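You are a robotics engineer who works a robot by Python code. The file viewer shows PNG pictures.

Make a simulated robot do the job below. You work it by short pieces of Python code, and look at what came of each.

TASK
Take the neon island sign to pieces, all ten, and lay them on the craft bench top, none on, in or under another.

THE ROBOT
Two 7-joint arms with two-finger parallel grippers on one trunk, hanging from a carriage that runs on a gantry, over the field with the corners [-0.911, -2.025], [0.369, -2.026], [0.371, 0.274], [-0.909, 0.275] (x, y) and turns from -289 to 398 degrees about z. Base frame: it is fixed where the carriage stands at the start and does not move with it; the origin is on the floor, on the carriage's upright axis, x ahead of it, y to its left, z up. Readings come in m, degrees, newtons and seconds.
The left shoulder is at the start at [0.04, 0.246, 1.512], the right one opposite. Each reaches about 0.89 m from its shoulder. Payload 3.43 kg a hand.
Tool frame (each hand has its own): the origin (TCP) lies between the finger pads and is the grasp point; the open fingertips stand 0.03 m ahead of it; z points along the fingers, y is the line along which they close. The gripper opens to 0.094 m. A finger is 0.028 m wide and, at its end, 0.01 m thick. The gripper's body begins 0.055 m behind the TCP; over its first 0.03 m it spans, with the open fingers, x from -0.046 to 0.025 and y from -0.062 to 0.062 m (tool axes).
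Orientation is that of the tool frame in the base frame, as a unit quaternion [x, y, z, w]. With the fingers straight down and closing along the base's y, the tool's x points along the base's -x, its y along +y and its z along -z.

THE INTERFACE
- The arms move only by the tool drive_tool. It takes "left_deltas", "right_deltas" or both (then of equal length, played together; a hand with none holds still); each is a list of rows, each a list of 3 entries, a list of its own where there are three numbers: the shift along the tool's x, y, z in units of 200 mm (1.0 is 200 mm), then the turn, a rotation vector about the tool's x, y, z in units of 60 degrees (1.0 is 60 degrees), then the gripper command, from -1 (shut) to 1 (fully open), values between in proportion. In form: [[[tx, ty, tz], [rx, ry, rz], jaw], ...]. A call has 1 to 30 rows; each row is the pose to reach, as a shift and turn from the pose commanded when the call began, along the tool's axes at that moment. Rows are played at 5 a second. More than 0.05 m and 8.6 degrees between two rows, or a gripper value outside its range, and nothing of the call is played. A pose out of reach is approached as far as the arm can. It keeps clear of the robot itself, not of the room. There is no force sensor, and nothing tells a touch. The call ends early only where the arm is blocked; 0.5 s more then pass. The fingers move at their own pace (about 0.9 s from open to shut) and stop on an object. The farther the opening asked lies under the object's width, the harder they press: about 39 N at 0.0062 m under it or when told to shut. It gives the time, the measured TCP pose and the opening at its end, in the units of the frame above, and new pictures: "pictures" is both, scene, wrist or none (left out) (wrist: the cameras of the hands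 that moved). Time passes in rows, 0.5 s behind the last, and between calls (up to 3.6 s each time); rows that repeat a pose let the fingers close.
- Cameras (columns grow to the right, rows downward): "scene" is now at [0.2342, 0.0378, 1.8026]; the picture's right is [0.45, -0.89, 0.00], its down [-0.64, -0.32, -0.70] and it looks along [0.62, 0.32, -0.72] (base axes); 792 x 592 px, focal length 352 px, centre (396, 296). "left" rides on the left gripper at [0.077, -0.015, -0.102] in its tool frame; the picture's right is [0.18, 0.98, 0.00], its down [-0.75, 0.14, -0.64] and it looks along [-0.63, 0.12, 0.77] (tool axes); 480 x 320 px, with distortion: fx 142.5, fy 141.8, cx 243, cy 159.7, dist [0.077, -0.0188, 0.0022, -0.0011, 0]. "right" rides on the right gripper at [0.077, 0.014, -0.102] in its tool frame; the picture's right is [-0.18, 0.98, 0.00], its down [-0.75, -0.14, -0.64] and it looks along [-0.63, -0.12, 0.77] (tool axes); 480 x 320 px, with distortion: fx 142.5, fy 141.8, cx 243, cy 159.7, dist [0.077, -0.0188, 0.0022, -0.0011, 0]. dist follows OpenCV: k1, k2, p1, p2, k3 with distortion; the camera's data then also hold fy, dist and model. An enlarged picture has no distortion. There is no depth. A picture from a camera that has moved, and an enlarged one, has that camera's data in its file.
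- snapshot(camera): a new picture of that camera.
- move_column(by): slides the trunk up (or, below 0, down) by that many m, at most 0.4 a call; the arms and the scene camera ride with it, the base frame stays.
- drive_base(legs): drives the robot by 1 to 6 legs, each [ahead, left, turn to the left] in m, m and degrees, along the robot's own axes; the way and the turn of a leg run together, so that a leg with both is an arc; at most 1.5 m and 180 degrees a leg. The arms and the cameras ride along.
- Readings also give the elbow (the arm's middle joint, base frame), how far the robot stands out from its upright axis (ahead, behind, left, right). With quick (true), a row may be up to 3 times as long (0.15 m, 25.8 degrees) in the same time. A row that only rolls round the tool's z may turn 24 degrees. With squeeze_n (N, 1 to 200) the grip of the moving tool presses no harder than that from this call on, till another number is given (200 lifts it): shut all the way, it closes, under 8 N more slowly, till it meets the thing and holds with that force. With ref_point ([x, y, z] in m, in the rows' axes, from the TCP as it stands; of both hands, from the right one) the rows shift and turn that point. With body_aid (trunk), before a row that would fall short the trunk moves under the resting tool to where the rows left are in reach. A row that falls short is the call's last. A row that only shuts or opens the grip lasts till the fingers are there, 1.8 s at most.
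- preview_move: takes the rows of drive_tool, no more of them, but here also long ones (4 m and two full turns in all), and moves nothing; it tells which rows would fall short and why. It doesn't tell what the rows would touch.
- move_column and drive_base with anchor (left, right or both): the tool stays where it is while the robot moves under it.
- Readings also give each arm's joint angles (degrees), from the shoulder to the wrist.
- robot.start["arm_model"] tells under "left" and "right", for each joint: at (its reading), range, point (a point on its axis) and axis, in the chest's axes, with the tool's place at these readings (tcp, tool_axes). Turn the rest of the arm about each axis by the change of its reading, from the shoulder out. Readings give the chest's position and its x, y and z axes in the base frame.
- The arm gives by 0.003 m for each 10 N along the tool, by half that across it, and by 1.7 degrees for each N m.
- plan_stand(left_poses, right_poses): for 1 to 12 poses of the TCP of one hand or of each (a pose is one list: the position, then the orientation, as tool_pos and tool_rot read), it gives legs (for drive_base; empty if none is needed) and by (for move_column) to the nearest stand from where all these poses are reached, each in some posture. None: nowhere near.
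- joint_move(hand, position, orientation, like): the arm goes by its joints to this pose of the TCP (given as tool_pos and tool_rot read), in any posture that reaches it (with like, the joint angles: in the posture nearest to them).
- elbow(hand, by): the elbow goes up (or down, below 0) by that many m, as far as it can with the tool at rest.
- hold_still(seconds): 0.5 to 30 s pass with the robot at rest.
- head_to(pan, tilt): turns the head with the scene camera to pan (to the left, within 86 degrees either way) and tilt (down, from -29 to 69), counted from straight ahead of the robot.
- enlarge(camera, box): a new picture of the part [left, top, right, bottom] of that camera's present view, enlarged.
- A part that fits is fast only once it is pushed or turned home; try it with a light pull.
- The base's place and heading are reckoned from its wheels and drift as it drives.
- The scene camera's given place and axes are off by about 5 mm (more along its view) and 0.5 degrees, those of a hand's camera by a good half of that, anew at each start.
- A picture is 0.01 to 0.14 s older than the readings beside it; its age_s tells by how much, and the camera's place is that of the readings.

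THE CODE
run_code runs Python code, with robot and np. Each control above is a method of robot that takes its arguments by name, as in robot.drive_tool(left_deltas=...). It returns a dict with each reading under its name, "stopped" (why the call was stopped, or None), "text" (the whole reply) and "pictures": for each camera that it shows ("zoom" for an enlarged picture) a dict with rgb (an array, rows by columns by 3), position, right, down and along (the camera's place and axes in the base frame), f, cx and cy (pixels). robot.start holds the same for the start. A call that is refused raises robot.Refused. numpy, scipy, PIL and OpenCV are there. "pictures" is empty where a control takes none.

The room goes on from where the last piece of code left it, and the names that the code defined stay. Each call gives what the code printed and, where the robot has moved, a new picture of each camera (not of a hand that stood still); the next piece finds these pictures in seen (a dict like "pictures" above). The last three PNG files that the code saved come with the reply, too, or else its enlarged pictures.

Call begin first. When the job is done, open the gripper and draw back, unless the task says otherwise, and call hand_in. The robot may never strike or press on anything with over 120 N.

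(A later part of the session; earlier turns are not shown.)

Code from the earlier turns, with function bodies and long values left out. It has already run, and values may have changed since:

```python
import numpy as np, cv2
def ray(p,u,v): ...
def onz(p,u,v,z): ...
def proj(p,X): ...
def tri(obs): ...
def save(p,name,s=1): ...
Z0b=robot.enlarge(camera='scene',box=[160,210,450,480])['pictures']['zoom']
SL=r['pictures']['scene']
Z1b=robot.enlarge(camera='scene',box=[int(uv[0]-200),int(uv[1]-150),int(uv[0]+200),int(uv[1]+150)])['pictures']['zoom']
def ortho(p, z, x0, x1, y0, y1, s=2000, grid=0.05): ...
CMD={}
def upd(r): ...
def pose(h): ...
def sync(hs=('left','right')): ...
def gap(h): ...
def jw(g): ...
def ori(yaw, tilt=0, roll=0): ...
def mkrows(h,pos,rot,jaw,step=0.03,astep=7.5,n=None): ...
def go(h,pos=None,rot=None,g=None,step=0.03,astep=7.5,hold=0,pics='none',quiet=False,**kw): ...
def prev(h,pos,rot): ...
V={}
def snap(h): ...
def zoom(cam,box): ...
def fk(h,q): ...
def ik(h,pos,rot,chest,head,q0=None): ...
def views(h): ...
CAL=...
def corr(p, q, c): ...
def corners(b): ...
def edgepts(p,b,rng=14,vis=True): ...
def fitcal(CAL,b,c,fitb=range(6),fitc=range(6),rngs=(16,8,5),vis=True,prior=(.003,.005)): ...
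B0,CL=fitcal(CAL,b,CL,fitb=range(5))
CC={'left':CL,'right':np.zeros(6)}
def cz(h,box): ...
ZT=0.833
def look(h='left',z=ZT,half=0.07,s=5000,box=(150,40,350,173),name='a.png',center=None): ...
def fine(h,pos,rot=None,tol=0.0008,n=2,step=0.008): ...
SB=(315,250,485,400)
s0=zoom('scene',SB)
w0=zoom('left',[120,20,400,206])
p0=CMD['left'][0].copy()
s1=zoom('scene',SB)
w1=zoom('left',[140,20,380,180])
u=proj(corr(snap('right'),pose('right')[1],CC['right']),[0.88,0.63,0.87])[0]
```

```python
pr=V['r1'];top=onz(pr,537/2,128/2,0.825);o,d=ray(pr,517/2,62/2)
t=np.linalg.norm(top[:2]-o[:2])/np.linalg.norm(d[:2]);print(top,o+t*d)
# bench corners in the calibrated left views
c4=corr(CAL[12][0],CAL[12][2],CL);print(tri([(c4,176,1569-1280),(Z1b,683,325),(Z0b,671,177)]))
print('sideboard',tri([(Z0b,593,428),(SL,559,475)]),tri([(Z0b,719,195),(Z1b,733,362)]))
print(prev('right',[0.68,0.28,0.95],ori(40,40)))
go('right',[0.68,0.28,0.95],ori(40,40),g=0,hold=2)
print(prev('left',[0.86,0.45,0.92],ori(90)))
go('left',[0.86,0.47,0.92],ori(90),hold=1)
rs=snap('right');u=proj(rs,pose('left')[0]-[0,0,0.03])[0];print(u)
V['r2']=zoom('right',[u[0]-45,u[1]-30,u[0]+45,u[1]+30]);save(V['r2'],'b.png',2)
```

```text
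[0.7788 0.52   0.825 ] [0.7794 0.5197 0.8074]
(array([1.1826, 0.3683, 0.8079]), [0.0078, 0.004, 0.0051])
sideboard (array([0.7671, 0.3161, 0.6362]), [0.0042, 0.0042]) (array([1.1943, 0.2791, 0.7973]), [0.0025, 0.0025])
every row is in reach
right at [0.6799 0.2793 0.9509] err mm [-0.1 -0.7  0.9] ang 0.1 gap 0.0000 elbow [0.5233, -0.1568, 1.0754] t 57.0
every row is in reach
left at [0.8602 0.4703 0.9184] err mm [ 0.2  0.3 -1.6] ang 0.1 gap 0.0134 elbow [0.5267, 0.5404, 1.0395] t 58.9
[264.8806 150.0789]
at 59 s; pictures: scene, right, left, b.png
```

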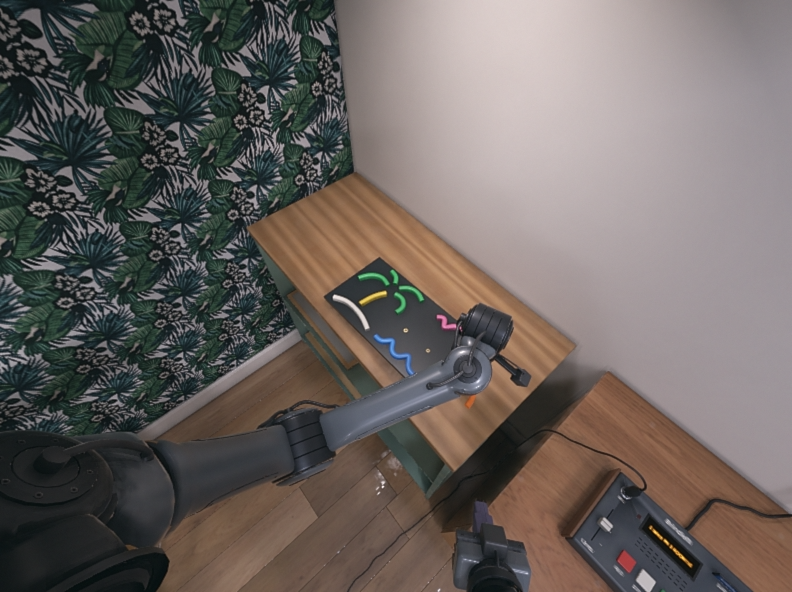

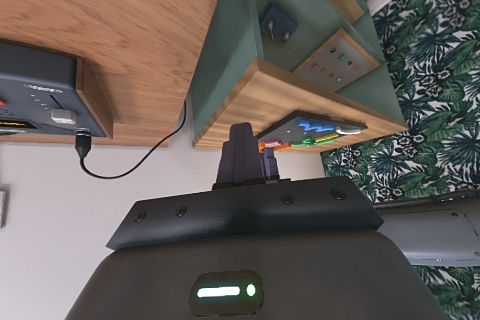

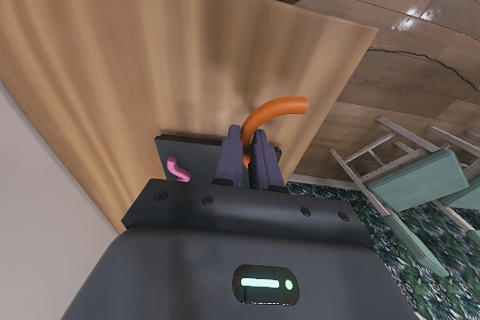

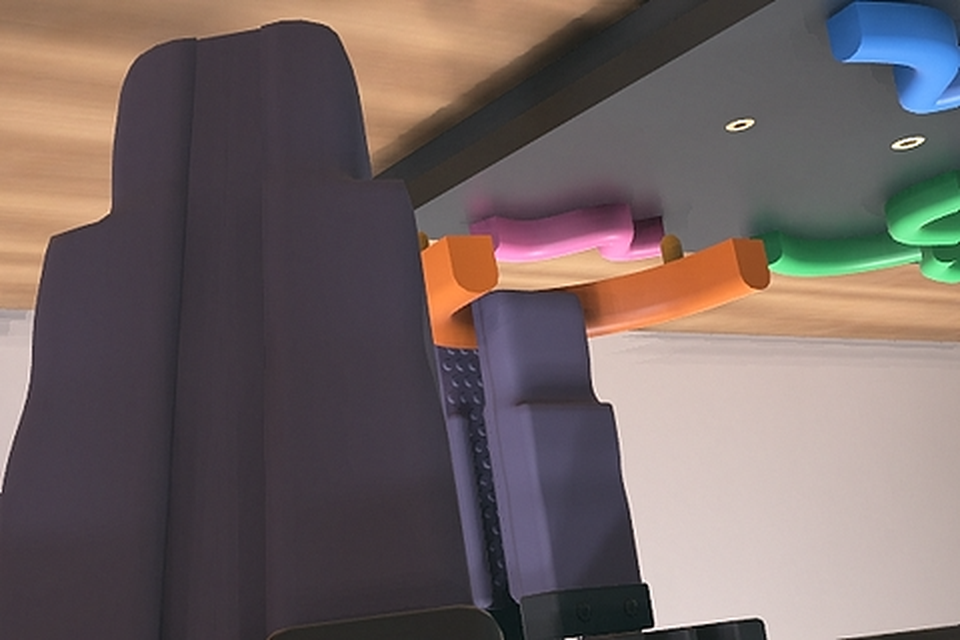

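```python
go('right',[0.69,0.29,0.92],ori(22,40),hold=1)
def side(X,name='b.png',w=45):
    rs=snap('right');u=proj(rs,X)[0];z=zoom('right',[u[0]-w,u[1]-w*2/3,u[0]+w,u[1]+w*2/3]);im=z['rgb'][::-1,::-1].copy();save(im,name,2);return z
def touchdown(h,xy,z0,z1,thr=0.0012,st=0.0015):
    go(h,[xy[0],xy[1],z0+0.01],step=0.015,hold=1,quiet=True)
    go(h,[xy[0],xy[1],z0],step=0.005,hold=2,quiet=True)
    z=z0;zs=[pose(h)[0][2]];log=[]
    while z>z1:
        z-=st;go(h,[xy[0],xy[1],z],hold=1,quiet=True);m=pose(h)[0][2];zs.append(m);log.append((round(z,4),round((m-z)*1e3,1)))
        if m-z>thr and len(zs)>2 and zs[-3]-m<st*1.2:break
    print(log,'final',pose(h)[0])
touchdown('left',(0.855,0.447),0.856,0.842)
side([0.84,0.447,0.82]);look(z=0.82,half=0.09,s=3500)
```

```text
right at [0.6901 0.2882 0.9208] err mm [ 0.1 -1.8  0.8] ang 0.4 gap 0.0000 elbow [0.6836, -0.0367, 1.1232] t 60.1
[(0.8545, np.float64(-0.5)), (0.853, np.float64(-1.0)), (0.8515, np.float64(1.4))] final [0.8548 0.4481 0.8529]
at 64 s; pictures: scene, right, left, b.png, a.png
```

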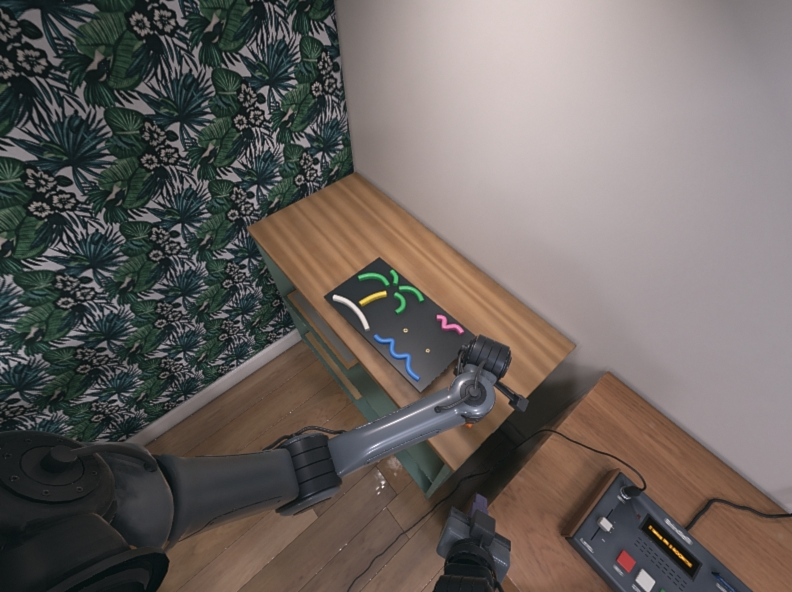

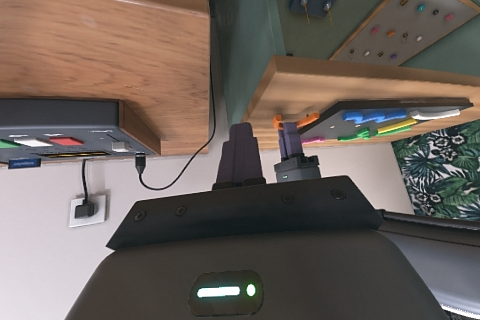

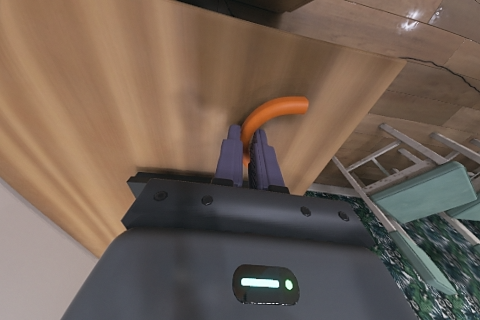

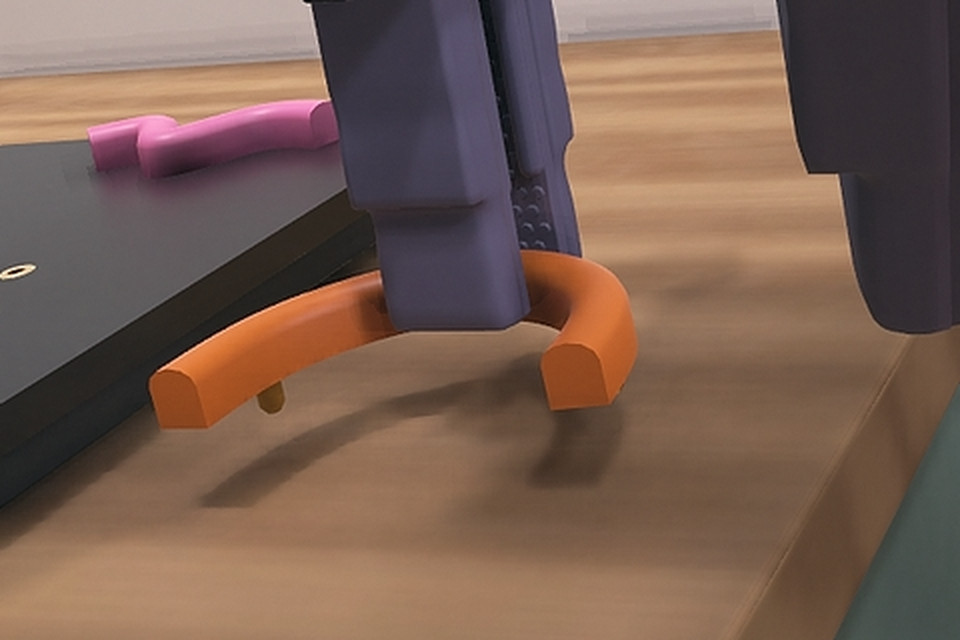

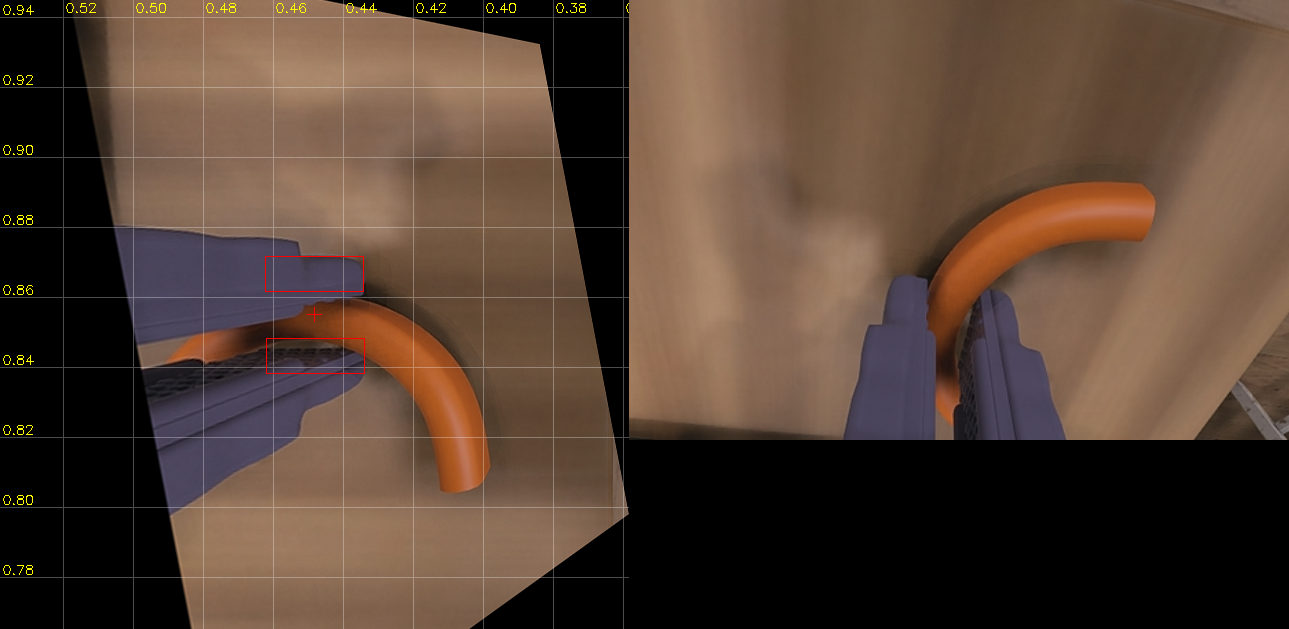

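```python
def touchdown(h,xy,z0,z1,thr=0.002,st=0.0015,appr=True):
    if appr:
        go(h,[xy[0],xy[1],z0+0.01],step=0.015,hold=1,quiet=True)
        go(h,[xy[0],xy[1],z0],step=0.005,hold=2,quiet=True)
    z=z0;log=[];e=[0]
    while z>z1:
        z-=st;go(h,[xy[0],xy[1],z],hold=1,quiet=True);m=pose(h)[0][2];e.append(m-z);log.append('%.4f:%.1f'%(z,(m-z)*1e3))
        if e[-1]>thr and e[-2]>thr-st-0.0003:break
    print(*log,'final',pose(h)[0])
touchdown('left',(0.855,0.447),0.8515,0.835,appr=False)
side([0.84,0.447,0.82]);
```

```text
0.8500:-0.2 0.8485:-0.3 0.8470:-0.9 0.8455:-0.0 0.8440:-0.5 0.8425:0.5 0.8410:1.5 0.8395:1.4 0.8380:2.9 final [0.8558 0.4468 0.8409]
at 69 s; pictures: scene, left, b.png
```

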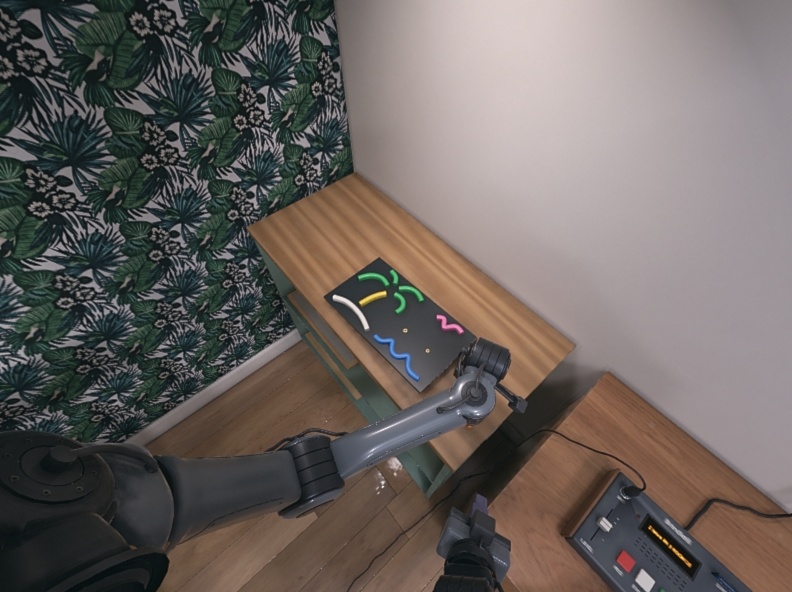

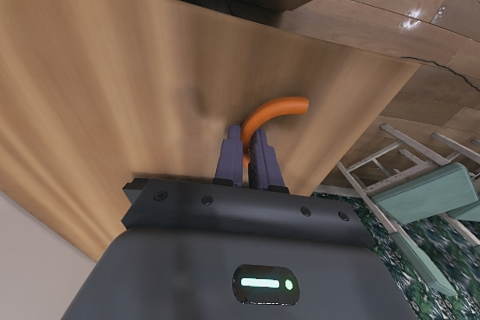

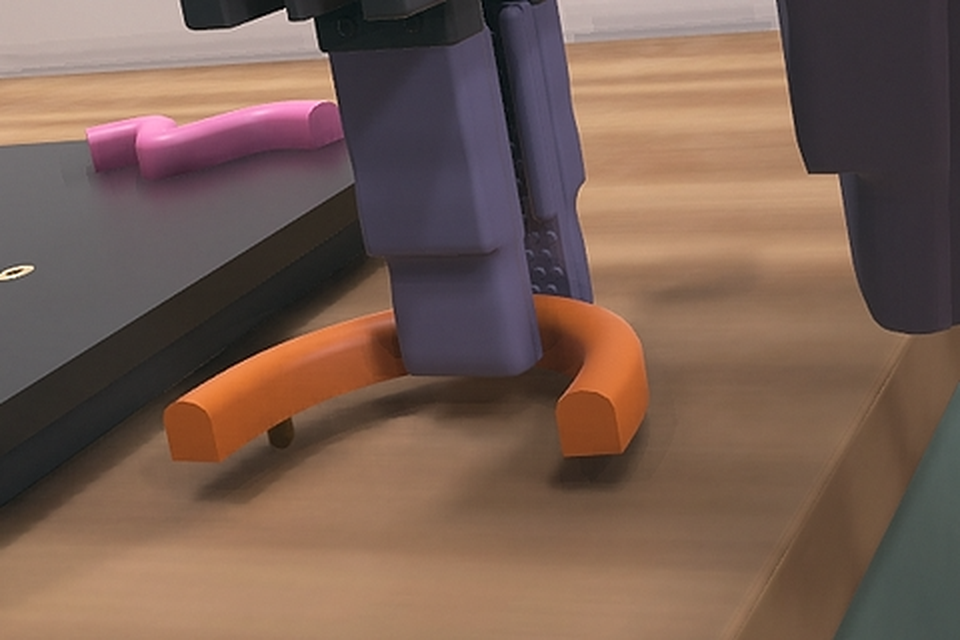

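```python
def release(h,g=0.038,up=0.06):
    p=CMD[h][0].copy();p[2]=pose(h)[0][2]+0.0003
    go(h,p,quiet=True)
    g0=gap(h)
    go(h,g=g0+0.004,hold=3,quiet=True)
    go(h,g=g,hold=3,quiet=True)
    go(h,p+[0,0,0.02],step=0.007,quiet=True);go(h,p+[0,0,up],step=0.02,hold=1)
release('left',up=0.07)
side([0.84,0.447,0.82]);
go('left',[0.953,0.607,0.91],ori(93),g=0.055,hold=2)
go('left',[0.953,0.607,0.885],step=0.01,hold=2)
look();
```

```text
left at [0.8549 0.4487 0.9105] err mm [-0.1  1.7 -0.7] ang 0.3 gap 0.0378 elbow [0.5195, 0.5309, 1.0377] t 74.2
left at [0.9528 0.6072 0.9094] err mm [-0.2  0.2 -0.6] ang 0.3 gap 0.0549 elbow [0.6065, 0.5451, 1.1015] t 76.2
left at [0.953  0.6073 0.886 ] err mm [0.  0.3 1. ] ang 0.1 gap 0.0549 elbow [0.6061, 0.5396, 1.103] t 77.4
at 77 s; pictures: scene, left, b.png, a.png
```

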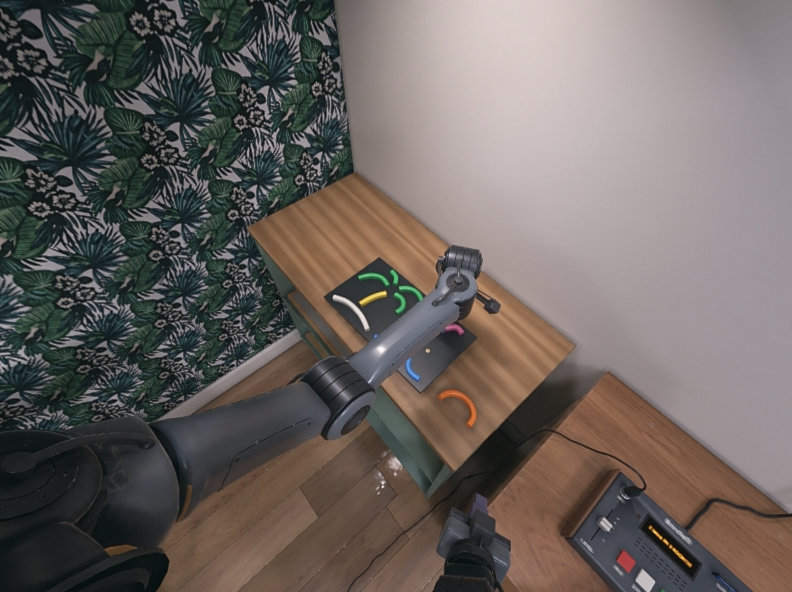

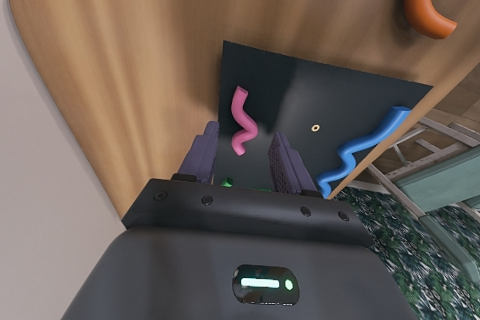

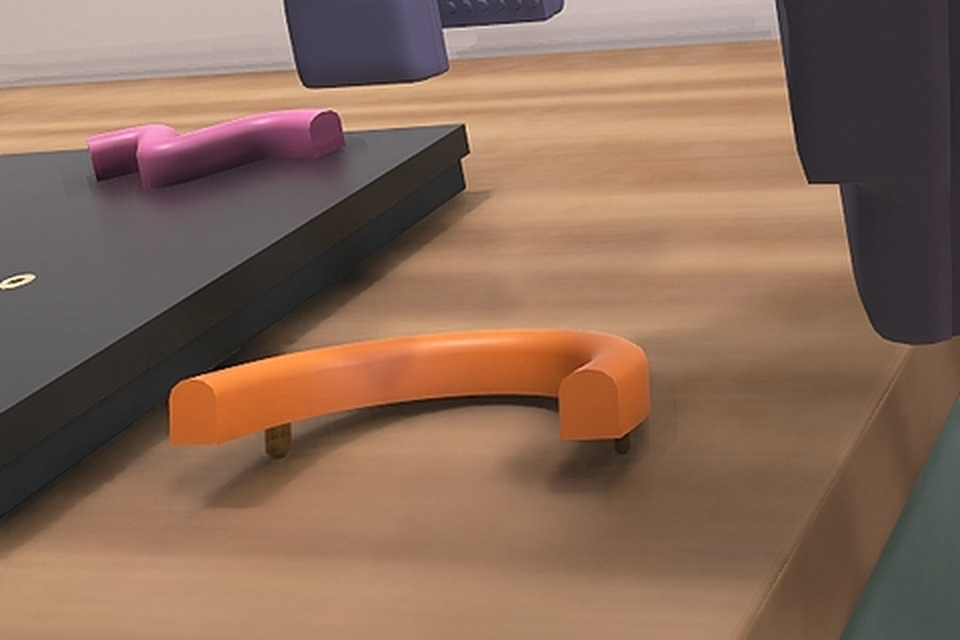

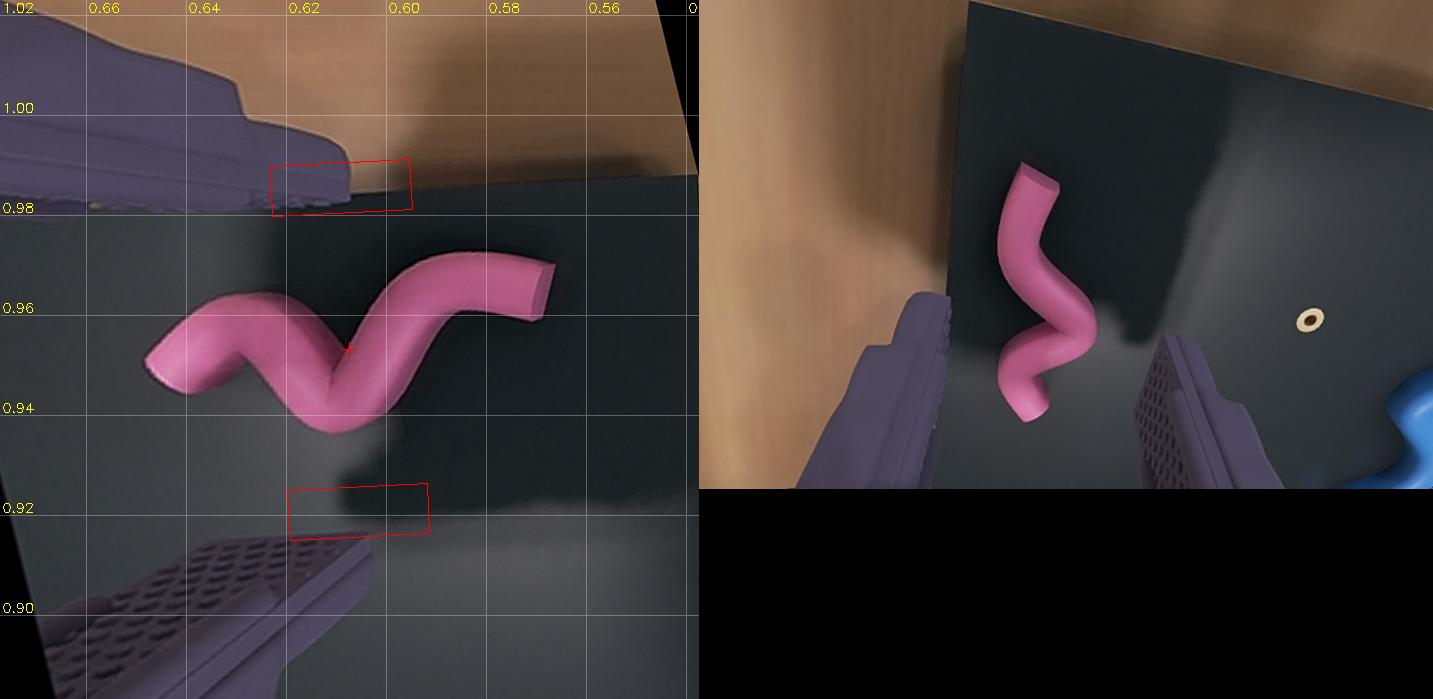

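```python
def grip(xy,yaw,z=0.8568,sq=30,rot=None):
    rot=ori(yaw) if rot is None else rot
    go('left',[xy[0],xy[1],z+0.02],rot,step=0.01,hold=1,quiet=True)
    fine('left',[xy[0],xy[1],z])
    go('left',g=0,hold=5,squeeze_n=sq)
def pull(dzs,X,w=40):
    p0=CMD['left'][0].copy();ims=[]
    u=proj(snap('right'),X)[0];box=[u[0]-w,u[1]-w*2/3,u[0]+w,u[1]+w*2/3]
    ims.append(zoom('right',box)['rgb'][::-1,::-1])
    for dz in dzs:
        go('left',p0+[0,0,dz],step=0.002,hold=1);ims.append(zoom('right',box)['rgb'][::-1,::-1])
    while len(ims)%3:ims.append(ims[0]*0)
    save(np.vstack([np.hstack(ims[i:i+3]) for i in range(0,len(ims),3)]),'b.png')
grip((0.9515,0.6095),99)
look();
pull((0.002,0.004,0.006,0.008,0.010),[0.95,0.58,0.825],w=30)
```

```text
left fine [0.9522 0.6094 0.8561] err [ 0.7 -0.1 -0.7]
left at [0.952  0.6106 0.8561] err mm [ 0.5  1.1 -0.7] ang 0.4 gap 0.0277 elbow [0.6082, 0.5364, 1.1045] t 81.7
left at [0.952  0.6106 0.8561] err mm [ 0.5  1.1 -2.7] ang 0.4 gap 0.0277 elbow [0.6082, 0.5364, 1.1045] t 82.4
left at [0.9517 0.609  0.8598] err mm [ 0.2 -0.5 -1. ] ang 0.3 gap 0.0277 elbow [0.6082, 0.5364, 1.1045] t 83.1
left at [0.9518 0.6102 0.8614] err mm [ 0.3  0.7 -1.4] ang 0.5 gap 0.0277 elbow [0.6097, 0.5373, 1.1061] t 83.8
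left at [0.9521 0.6109 0.8642] err mm [ 0.6  1.4 -0.6] ang 0.2 gap 0.0277 elbow [0.6097, 0.5373, 1.1061] t 84.5
left at [0.9515 0.6094 0.8665] err mm [ 0.  -0.1 -0.3] ang 0.2 gap 0.0277 elbow [0.6097, 0.5373, 1.1033] t 85.2
at 85 s; pictures: scene, left, a.png, b.png
```

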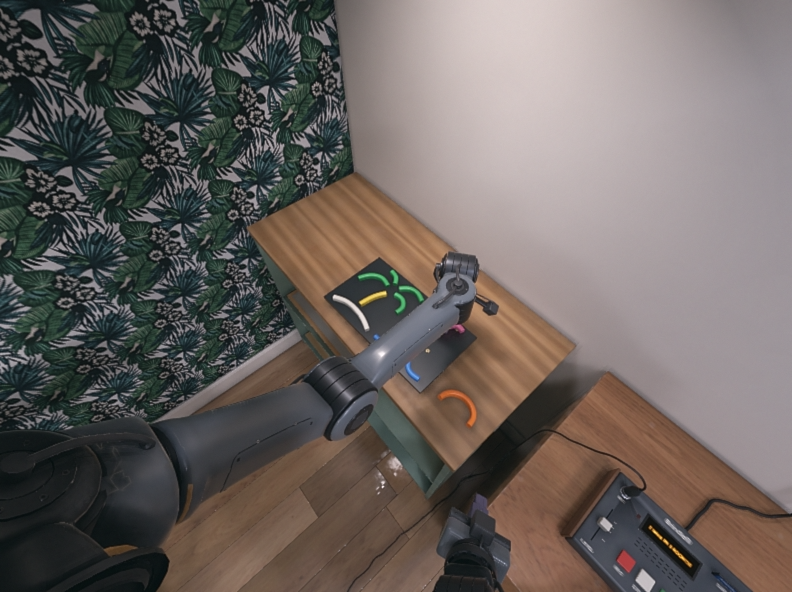

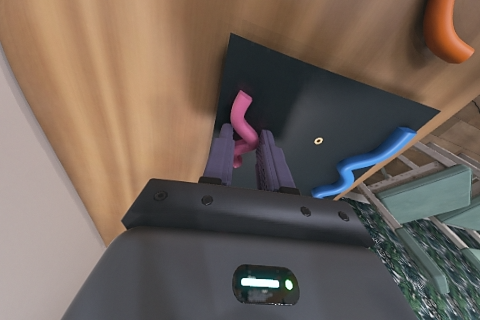

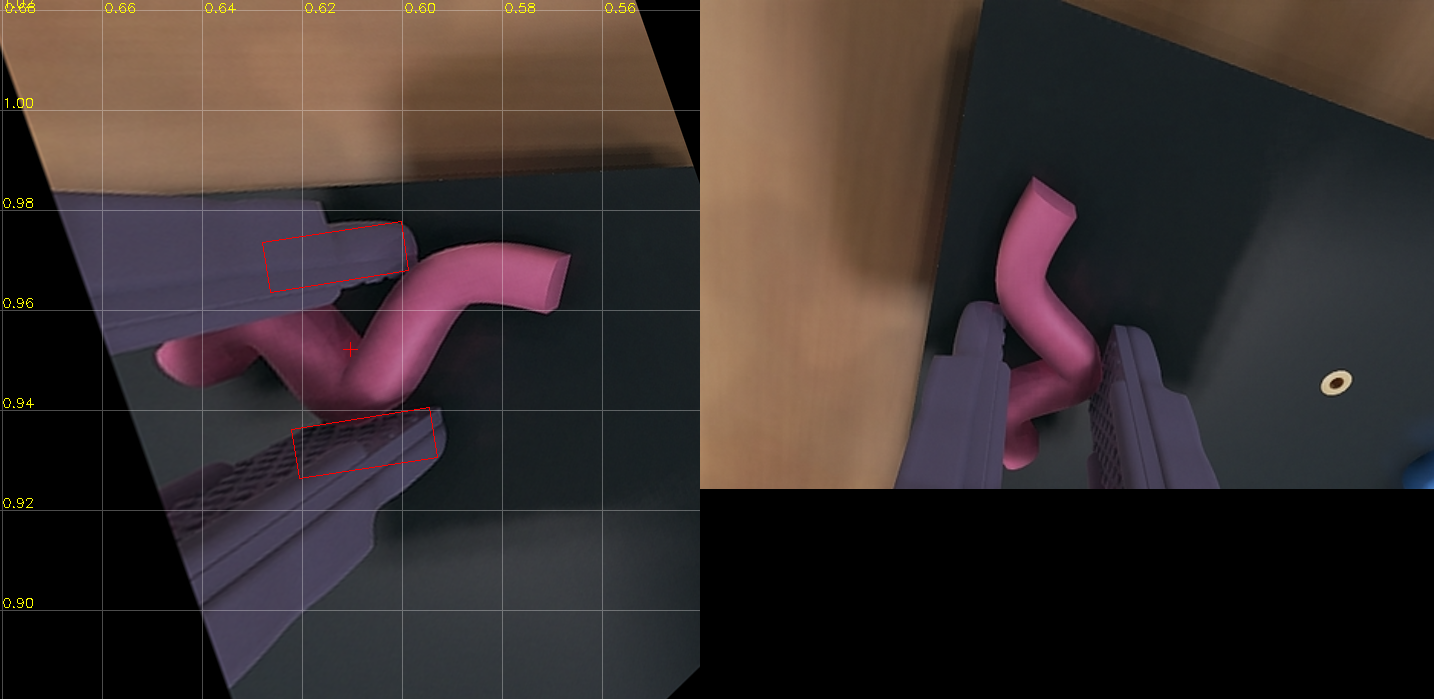

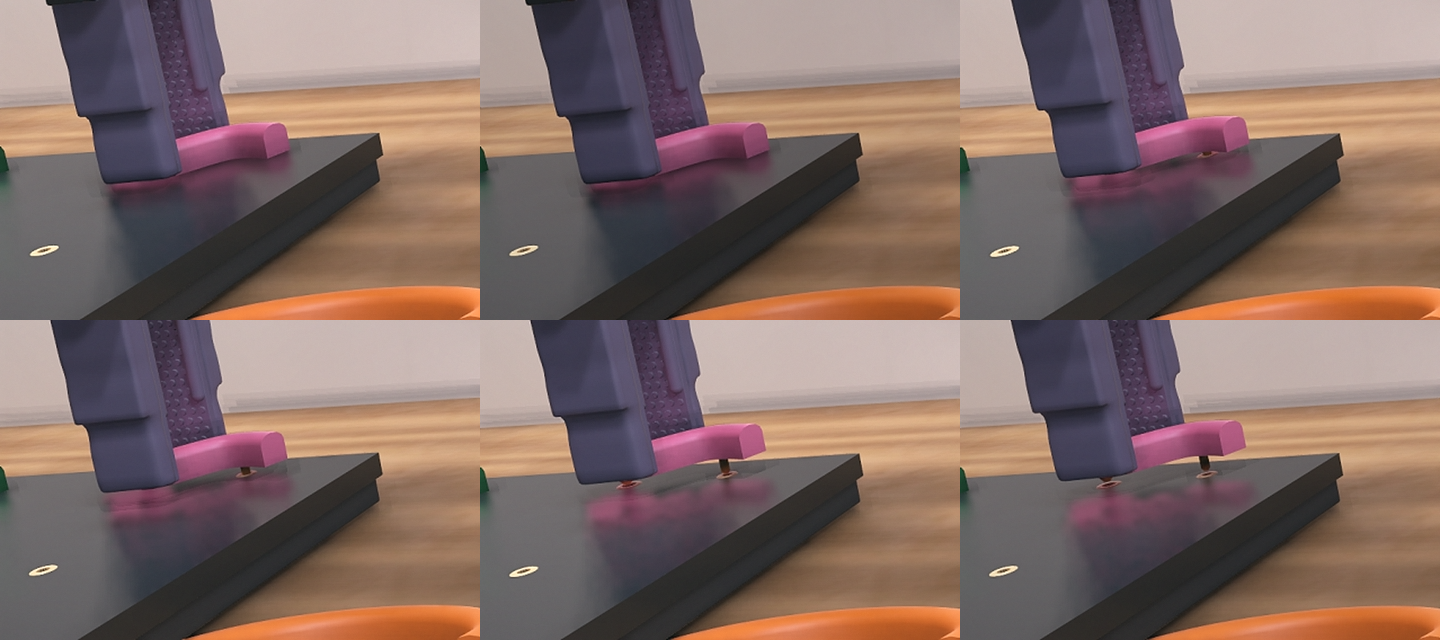

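```python
def liftout(z=0.905):
    p=CMD['left'][0].copy();go('left',[p[0],p[1],p[2]+0.012],step=0.004,quiet=True);go('left',[p[0],p[1],z],step=0.015,hold=1)
liftout()
go('left',[0.92,0.447,0.905],ori(97),hold=1)
touchdown('left',(0.92,0.447),0.847,0.837)
side([0.92,0.447,0.82],'b.png',35)
release('left',g=0.048,up=0.065)
side([0.92,0.447,0.82],'c.png',35)
go('left',[0.808,0.633,0.905],ori(93),g=0.04,hold=2)
go('left',[0.808,0.633,0.885],step=0.01,hold=2)
look(half=0.09,s=4000,box=(130,20,370,180));
```

```text
left at [0.9515 0.6103 0.9036] err mm [ 0.   0.8 -1.4] ang 0.2 gap 0.0277 elbow [0.6063, 0.5471, 1.1038] t 87.5
left at [0.9202 0.4474 0.9043] err mm [ 0.2  0.4 -0.7] ang 0.4 gap 0.0276 elbow [0.5752, 0.4915, 1.0757] t 89.2
0.8455:-0.9 0.8440:-1.4 0.8425:-1.8 0.8410:-0.9 0.8395:0.6 0.8380:2.0 0.8365:3.5 final [0.9203 0.448  0.84  ]
left at [0.9196 0.447  0.9054] err mm [-0.4  0.   0.1] ang 0.4 gap 0.0481 elbow [0.5785, 0.4942, 1.0804] t 100.7
left at [0.8069 0.6325 0.9033] err mm [-1.1 -0.5 -1.7] ang 0.4 gap 0.0400 elbow [0.4708, 0.5995, 1.0268] t 102.9
left at [0.8078 0.6355 0.8842] err mm [-0.2  2.5 -0.8] ang 0.3 gap 0.0400 elbow [0.4672, 0.5865, 1.0233] t 103.9
at 104 s; pictures: scene, left, b.png, c.png, a.png
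```

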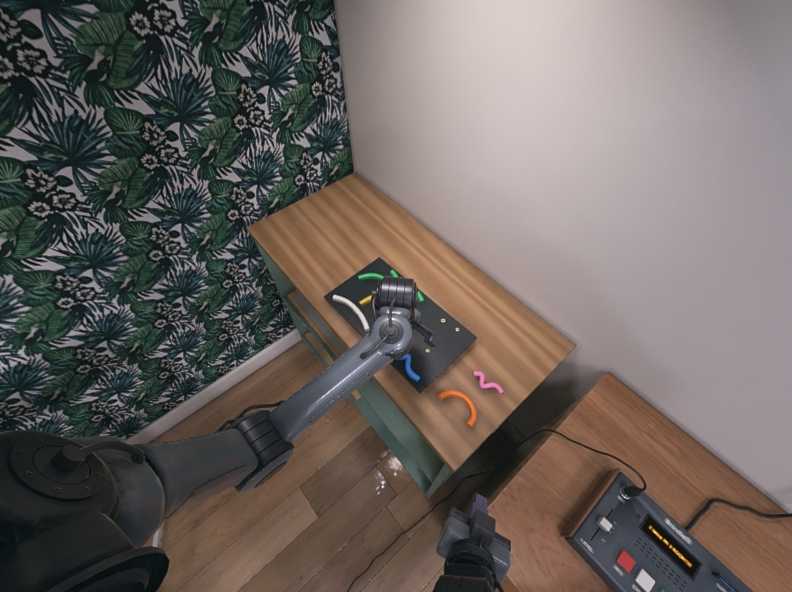

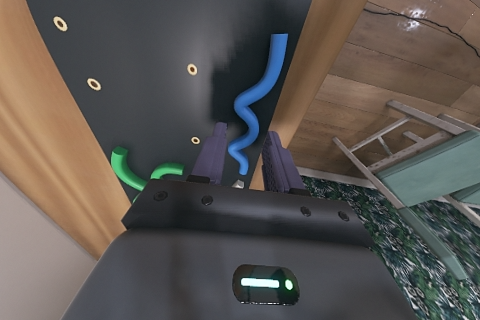

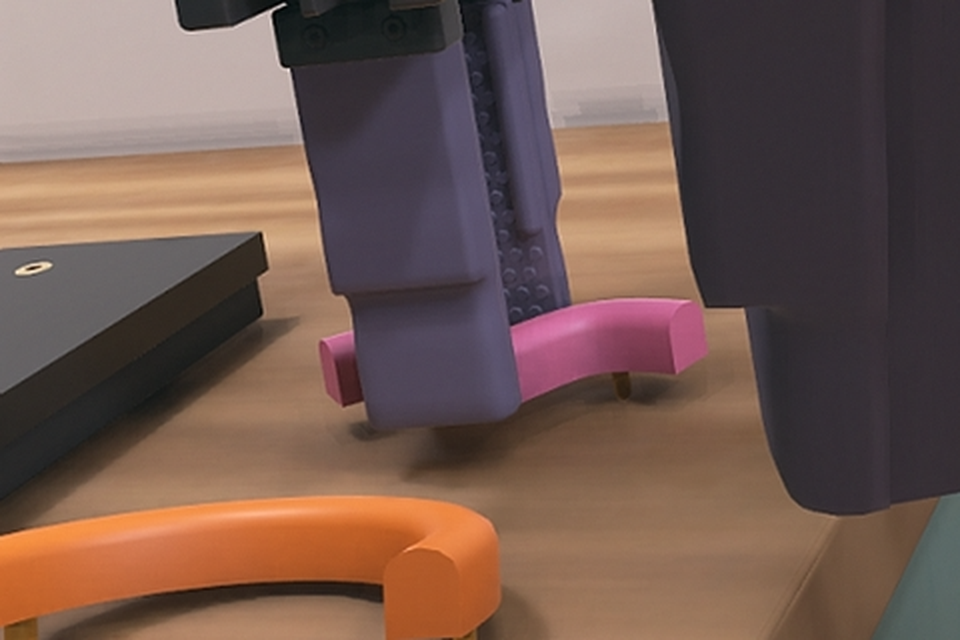

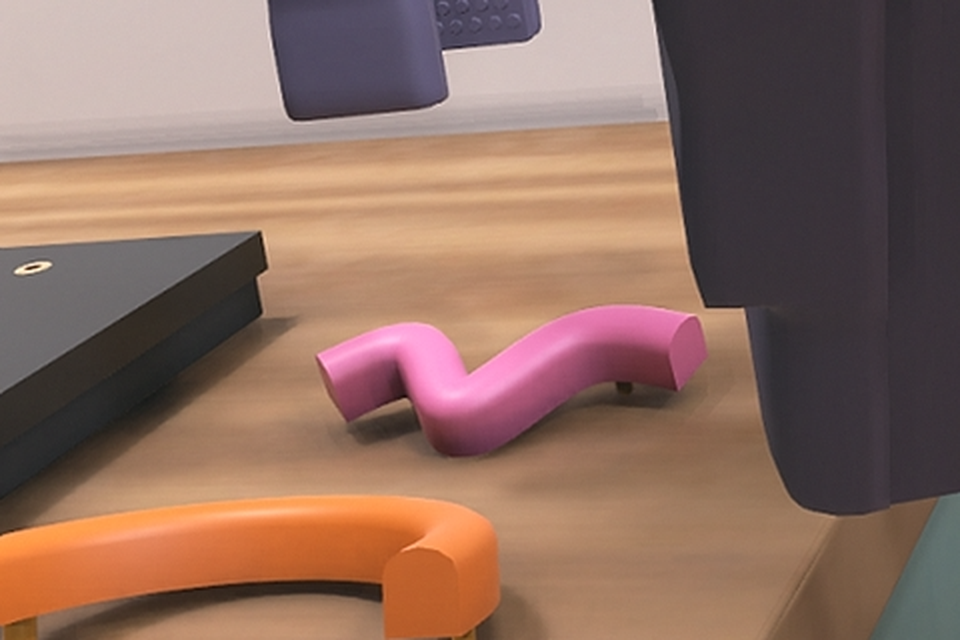

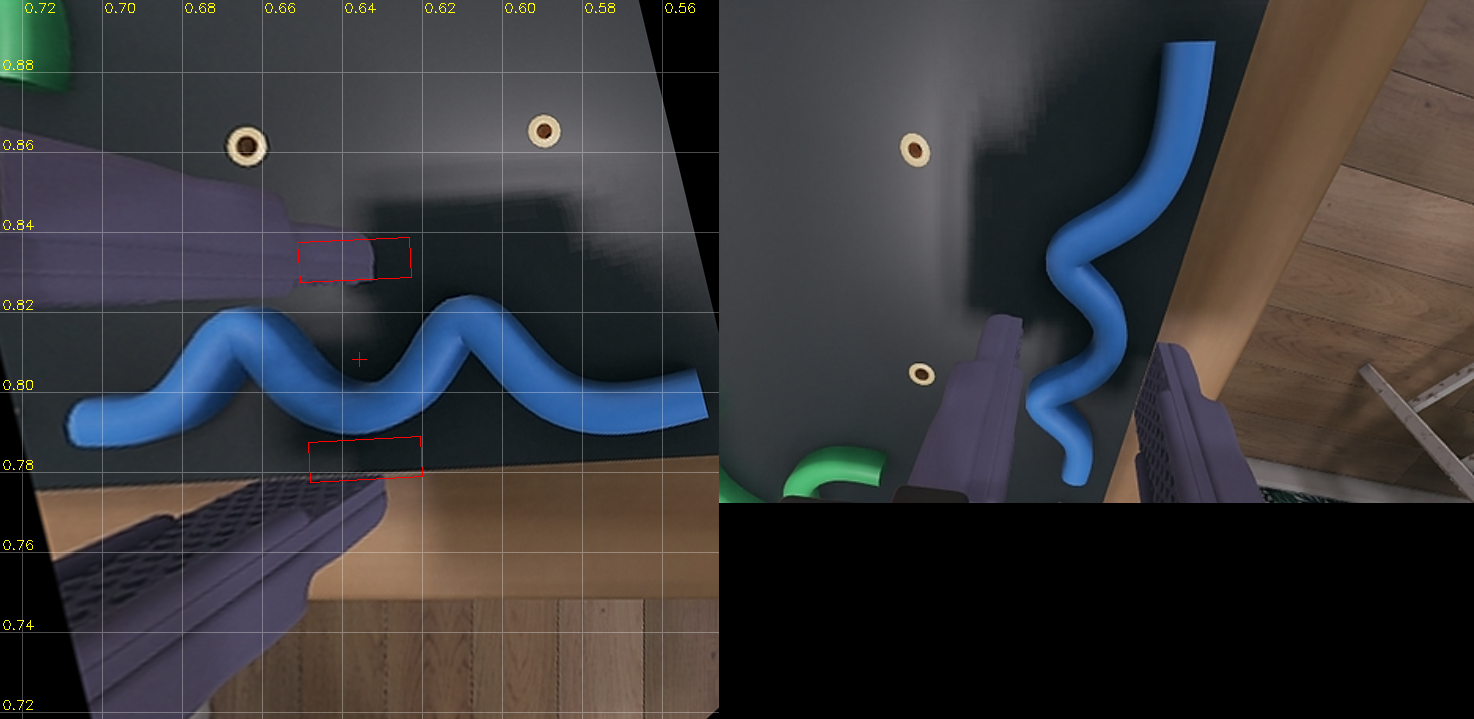

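```python
grip((0.799,0.6355),93)
look(half=0.09,s=4000,box=(130,20,370,180));
pull((0.002,0.004,0.006,0.009,0.012),[0.80,0.62,0.825],w=45)
```

```text
left fine [0.7993 0.6351 0.857 ] err [ 0.3 -0.4  0.2]
left at [0.7995 0.6362 0.8582] err mm [0.3 2.1 0.6] ang 0.4 gap 0.0190 elbow [0.4618, 0.5688, 1.0184] t 109.4
left at [0.7995 0.6362 0.8582] err mm [ 0.3  2.1 -1.4] ang 0.4 gap 0.0190 elbow [0.4591, 0.5731, 1.0172] t 110.1
left at [0.7997 0.6367 0.8593] err mm [ 0.5  2.6 -2.3] ang 0.3 gap 0.0190 elbow [0.4593, 0.5741, 1.0185] t 110.8
left at [0.7993 0.6349 0.862 ] err mm [ 0.1  0.8 -1.6] ang 0.3 gap 0.0190 elbow [0.4608, 0.5761, 1.0179] t 111.5
left at [0.7988 0.635  0.8664] err mm [-0.4  0.9 -0.2] ang 0.3 gap 0.0190 elbow [0.457, 0.5753, 1.0194] t 112.2
left at [0.7997 0.6349 0.8686] err mm [ 0.5  0.8 -1. ] ang 0.3 gap 0.0190 elbow [0.4602, 0.5781, 1.0212] t 112.9
at 113 s; pictures: scene, left, a.png, b.png
```

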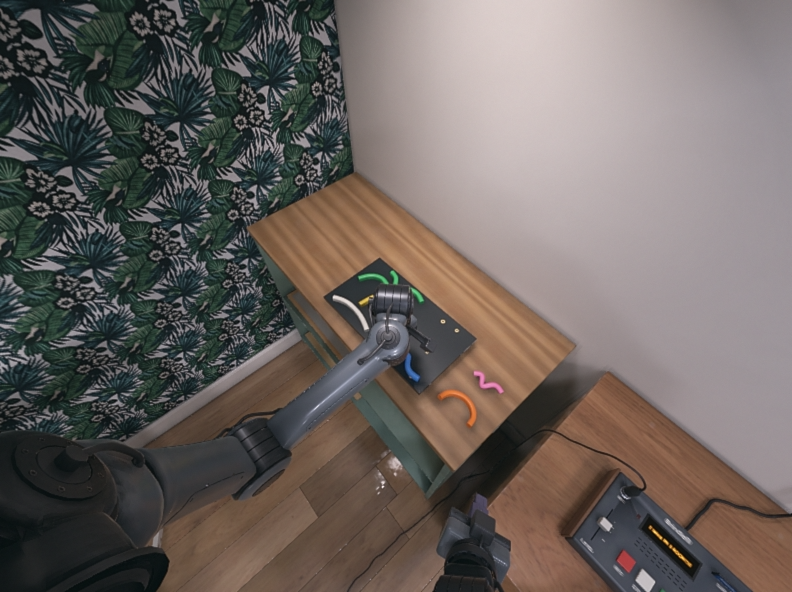

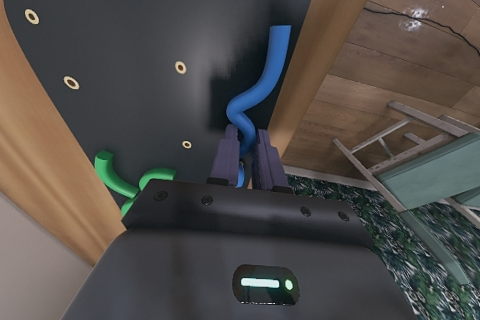

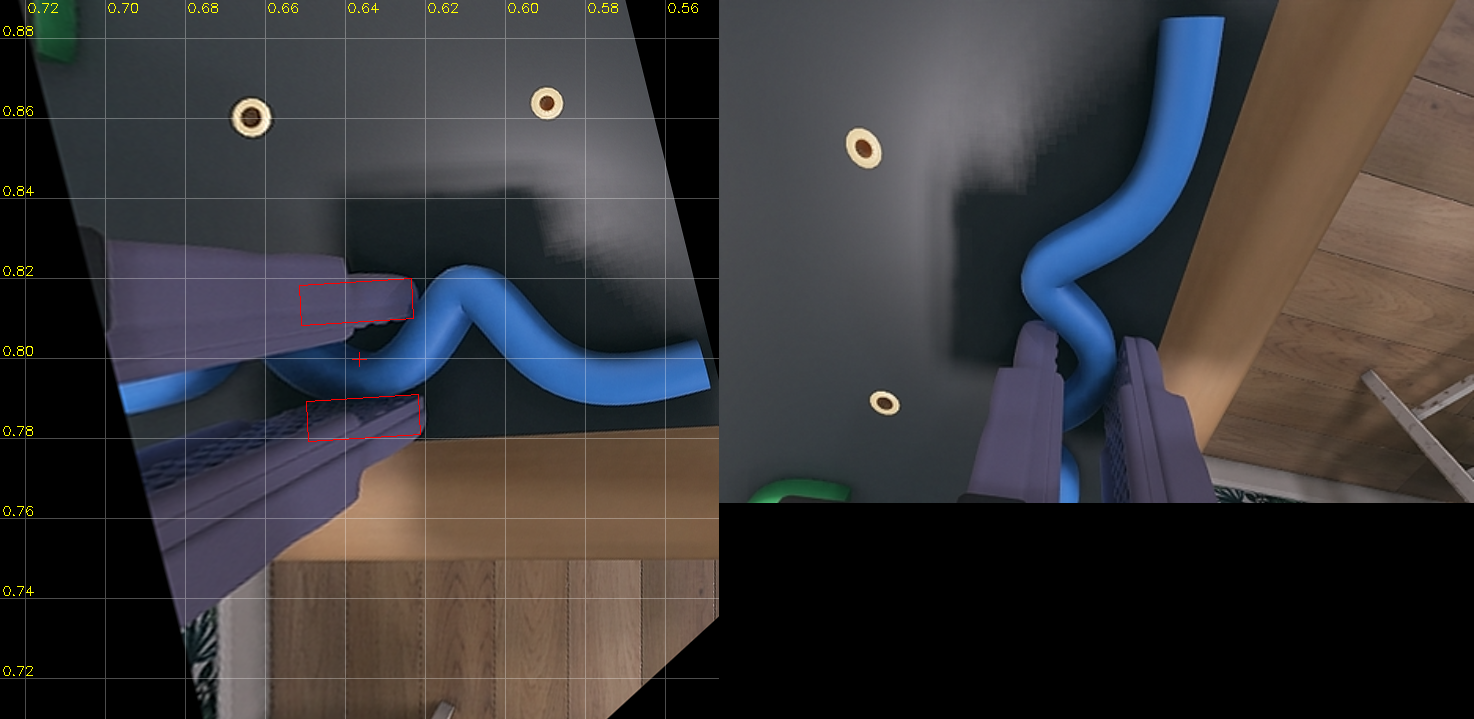

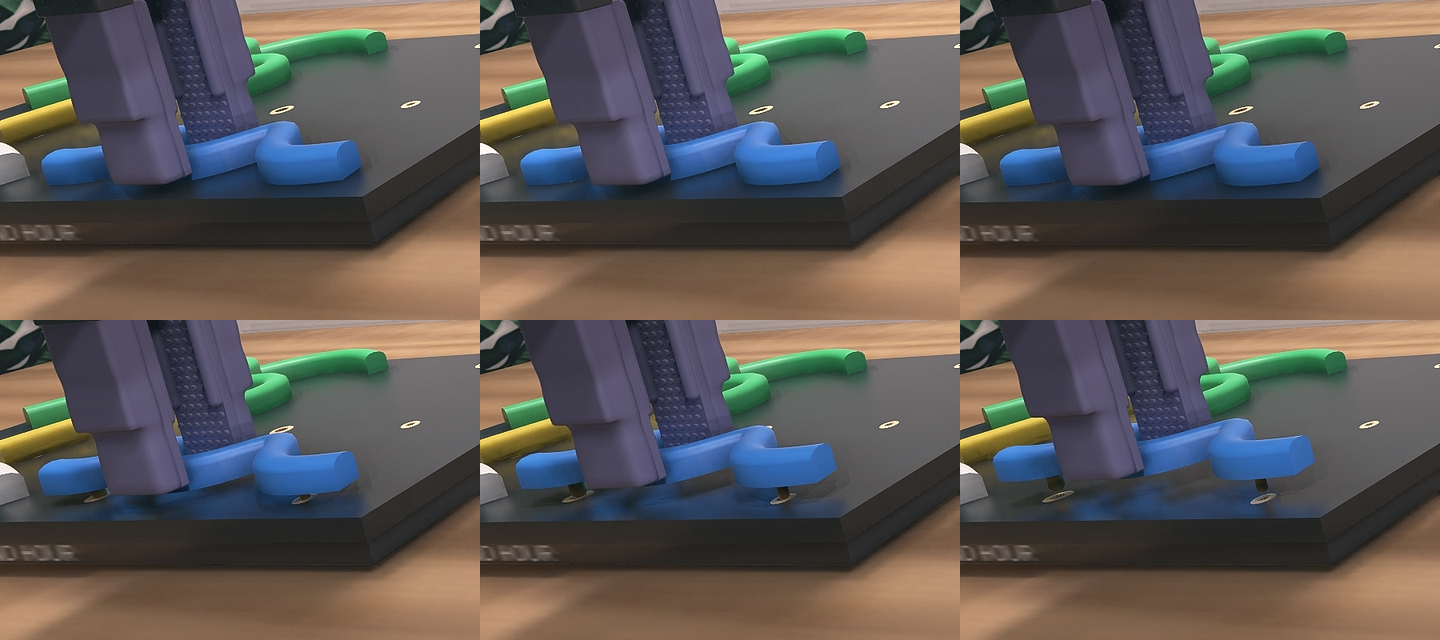

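```python
liftout()
go('left',[0.93,0.62,0.905],hold=1)
for head,z in ((-8,1.34),(-8,1.29),(-15,1.30)):
  ch=np.array([0.36,0.272,z]);print('head',head,z)
  for p,y in [((1.05,0.60,.84),90),((1.05,0.60,.9),90),((1.05,0.79,.84),90),((1.05,0.79,.9),90),((0.80,0.81,.857),90),((0.80,0.81,.9),90),((0.88,0.99,.9),90),((0.80,1.05,.9),90)]:
    print(' L',p,ik('left',p,ori(y),ch,head))
  print(' R',ik('right',*pose('right'),ch,head))
```

```text
left at [0.7995 0.6363 0.9044] err mm [ 0.3  2.2 -0.6] ang 0.3 gap 0.0190 elbow [0.4626, 0.5967, 1.0265] t 114.8
left at [0.9292 0.6217 0.9033] err mm [-0.8  1.7 -1.7] ang 0.3 gap 0.0190 elbow [0.5859, 0.5543, 1.0825] t 116.9
head -8 1.34
 L (1.05, 0.6, 0.84) (0.0, array([ 51.,  10.,  14.,  23.,  16., -74.,  66.]), array([0.72, 0.54, 1.16]))
 L (1.05, 0.6, 0.9) (0.0, array([ 47.,   9.,  10.,  40.,  29., -88.,  56.]), array([0.7 , 0.53, 1.14]))
 L (1.05, 0.79, 0.84) (3.18, array([ 55.,  27.,  18.,  10.,  -0., -64.,  66.]), array([0.71, 0.64, 1.19]))
 L (1.05, 0.79, 0.9) (1.4, array([ 60.,  29.,  15.,  10.,  -0., -72.,  66.]), array([0.72, 0.64, 1.22]))
 L (0.8, 0.81, 0.857) (0.0, array([   9.,   13.,   37.,   83.,   32., -100.,   27.]), array([0.52, 0.6 , 1.02]))
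 L (0.8, 0.81, 0.9) (0.0, array([   7.,   17.,   35.,   89.,   34., -107.,   29.]), array([0.51, 0.61, 1.03]))
 L (0.88, 0.99, 0.9) (0.0, array([ 46.,  45.,  36.,  17.,   5., -77.,  38.]), array([0.65, 0.73, 1.2 ]))
 L (0.8, 1.05, 0.9) (0.0, array([ 36.,  49.,  47.,  22.,   7., -80.,  28.]), array([0.61, 0.76, 1.19]))
 R (0.0, array([ 26.,  22., -92., 117.,  39., -73.,  27.]), array([ 0.49, -0.09,  1.05]))
head -8 1.29
 L (1.05, 0.6, 0.84) (0.0, array([ 47.,   9.,  11.,  38.,  27., -86.,  57.]), array([0.71, 0.53, 1.09]))
 L (1.05, 0.6, 0.9) (0.0, array([ 47.,  11.,   5.,  48.,  34., -97.,  53.]), array([0.7 , 0.54, 1.08]))
 L (1.05, 0.79, 0.84) (1.67, array([ 59.,  29.,  16.,  10.,  -0., -70.,  66.]), array([0.72, 0.64, 1.17]))
 L (1.05, 0.79, 0.9) (0.21, array([ 65.,  30.,  13.,  10.,  -0., -78.,  66.]), array([0.73, 0.65, 1.19]))
 L (0.8, 0.81, 0.857) (0.0, array([   7.,   17.,   34.,   90.,   34., -109.,   29.]), array([0.51, 0.62, 0.98]))
 L (0.8, 0.81, 0.9) (0.14, array([  12.,   12.,   46.,   96.,   -0., -113.,   51.]), array([0.53, 0.59, 0.97]))
 L (0.88, 0.99, 0.9) (0.0, array([ 41.,  41.,  37.,  34.,  15., -90.,  29.]), array([0.64, 0.72, 1.12]))
 L (0.8, 1.05, 0.9) (0.0, array([ 33.,  46.,  48.,  37.,  15., -91.,  21.]), array([0.61, 0.75, 1.12]))
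 R (0.0, array([ 33.,  19., -97., 122.,  60., -81.,  11.]), array([ 0.53, -0.08,  1.01]))
head -15 1.3
 L (1.05, 0.6, 0.84) (0.0, array([ 39.,  13.,  16.,  48.,  32., -89.,  52.]), array([0.71, 0.52, 1.07]))
 L (1.05, 0.6, 0.9) (0.0, array([  39.,   16.,   10.,   57.,   37., -100.,   50.]), array([0.71, 0.54, 1.07]))
 L (1.05, 0.79, 0.84) (0.47, array([ 55.,  36.,  22.,  10.,  -0., -72.,  64.]), array([0.74, 0.64, 1.17]))
 L (1.05, 0.79, 0.9) (0.0, array([ 50.,  32.,  25.,  30.,  19., -87.,  47.]), array([0.74, 0.62, 1.14]))
 L (0.8, 0.81, 0.857) (0.0, array([   2.,   16.,   45.,   92.,   34., -108.,   26.]), array([0.52, 0.6 , 0.98]))
 L (0.8, 0.81, 0.9) (0.0, array([   5.,   14.,   52.,   98.,   13., -113.,   40.]), array([0.53, 0.59, 0.98]))
 L (0.88, 0.99, 0.9) (0.0, array([ 30.,  44.,  50.,  39.,  18., -91.,  25.]), array([0.66, 0.71, 1.12]))
 L (0.8, 1.05, 0.9) (0.0, array([ 22.,  49.,  61.,  38.,  16., -91.,  18.]), array([0.62, 0.74, 1.12]))
 R (0.0, array([ 21.,  16., -85., 119.,  41., -76.,  12.]), array([ 0.44, -0.07,  0.99]))
at 117 s; pictures: scene, left
```

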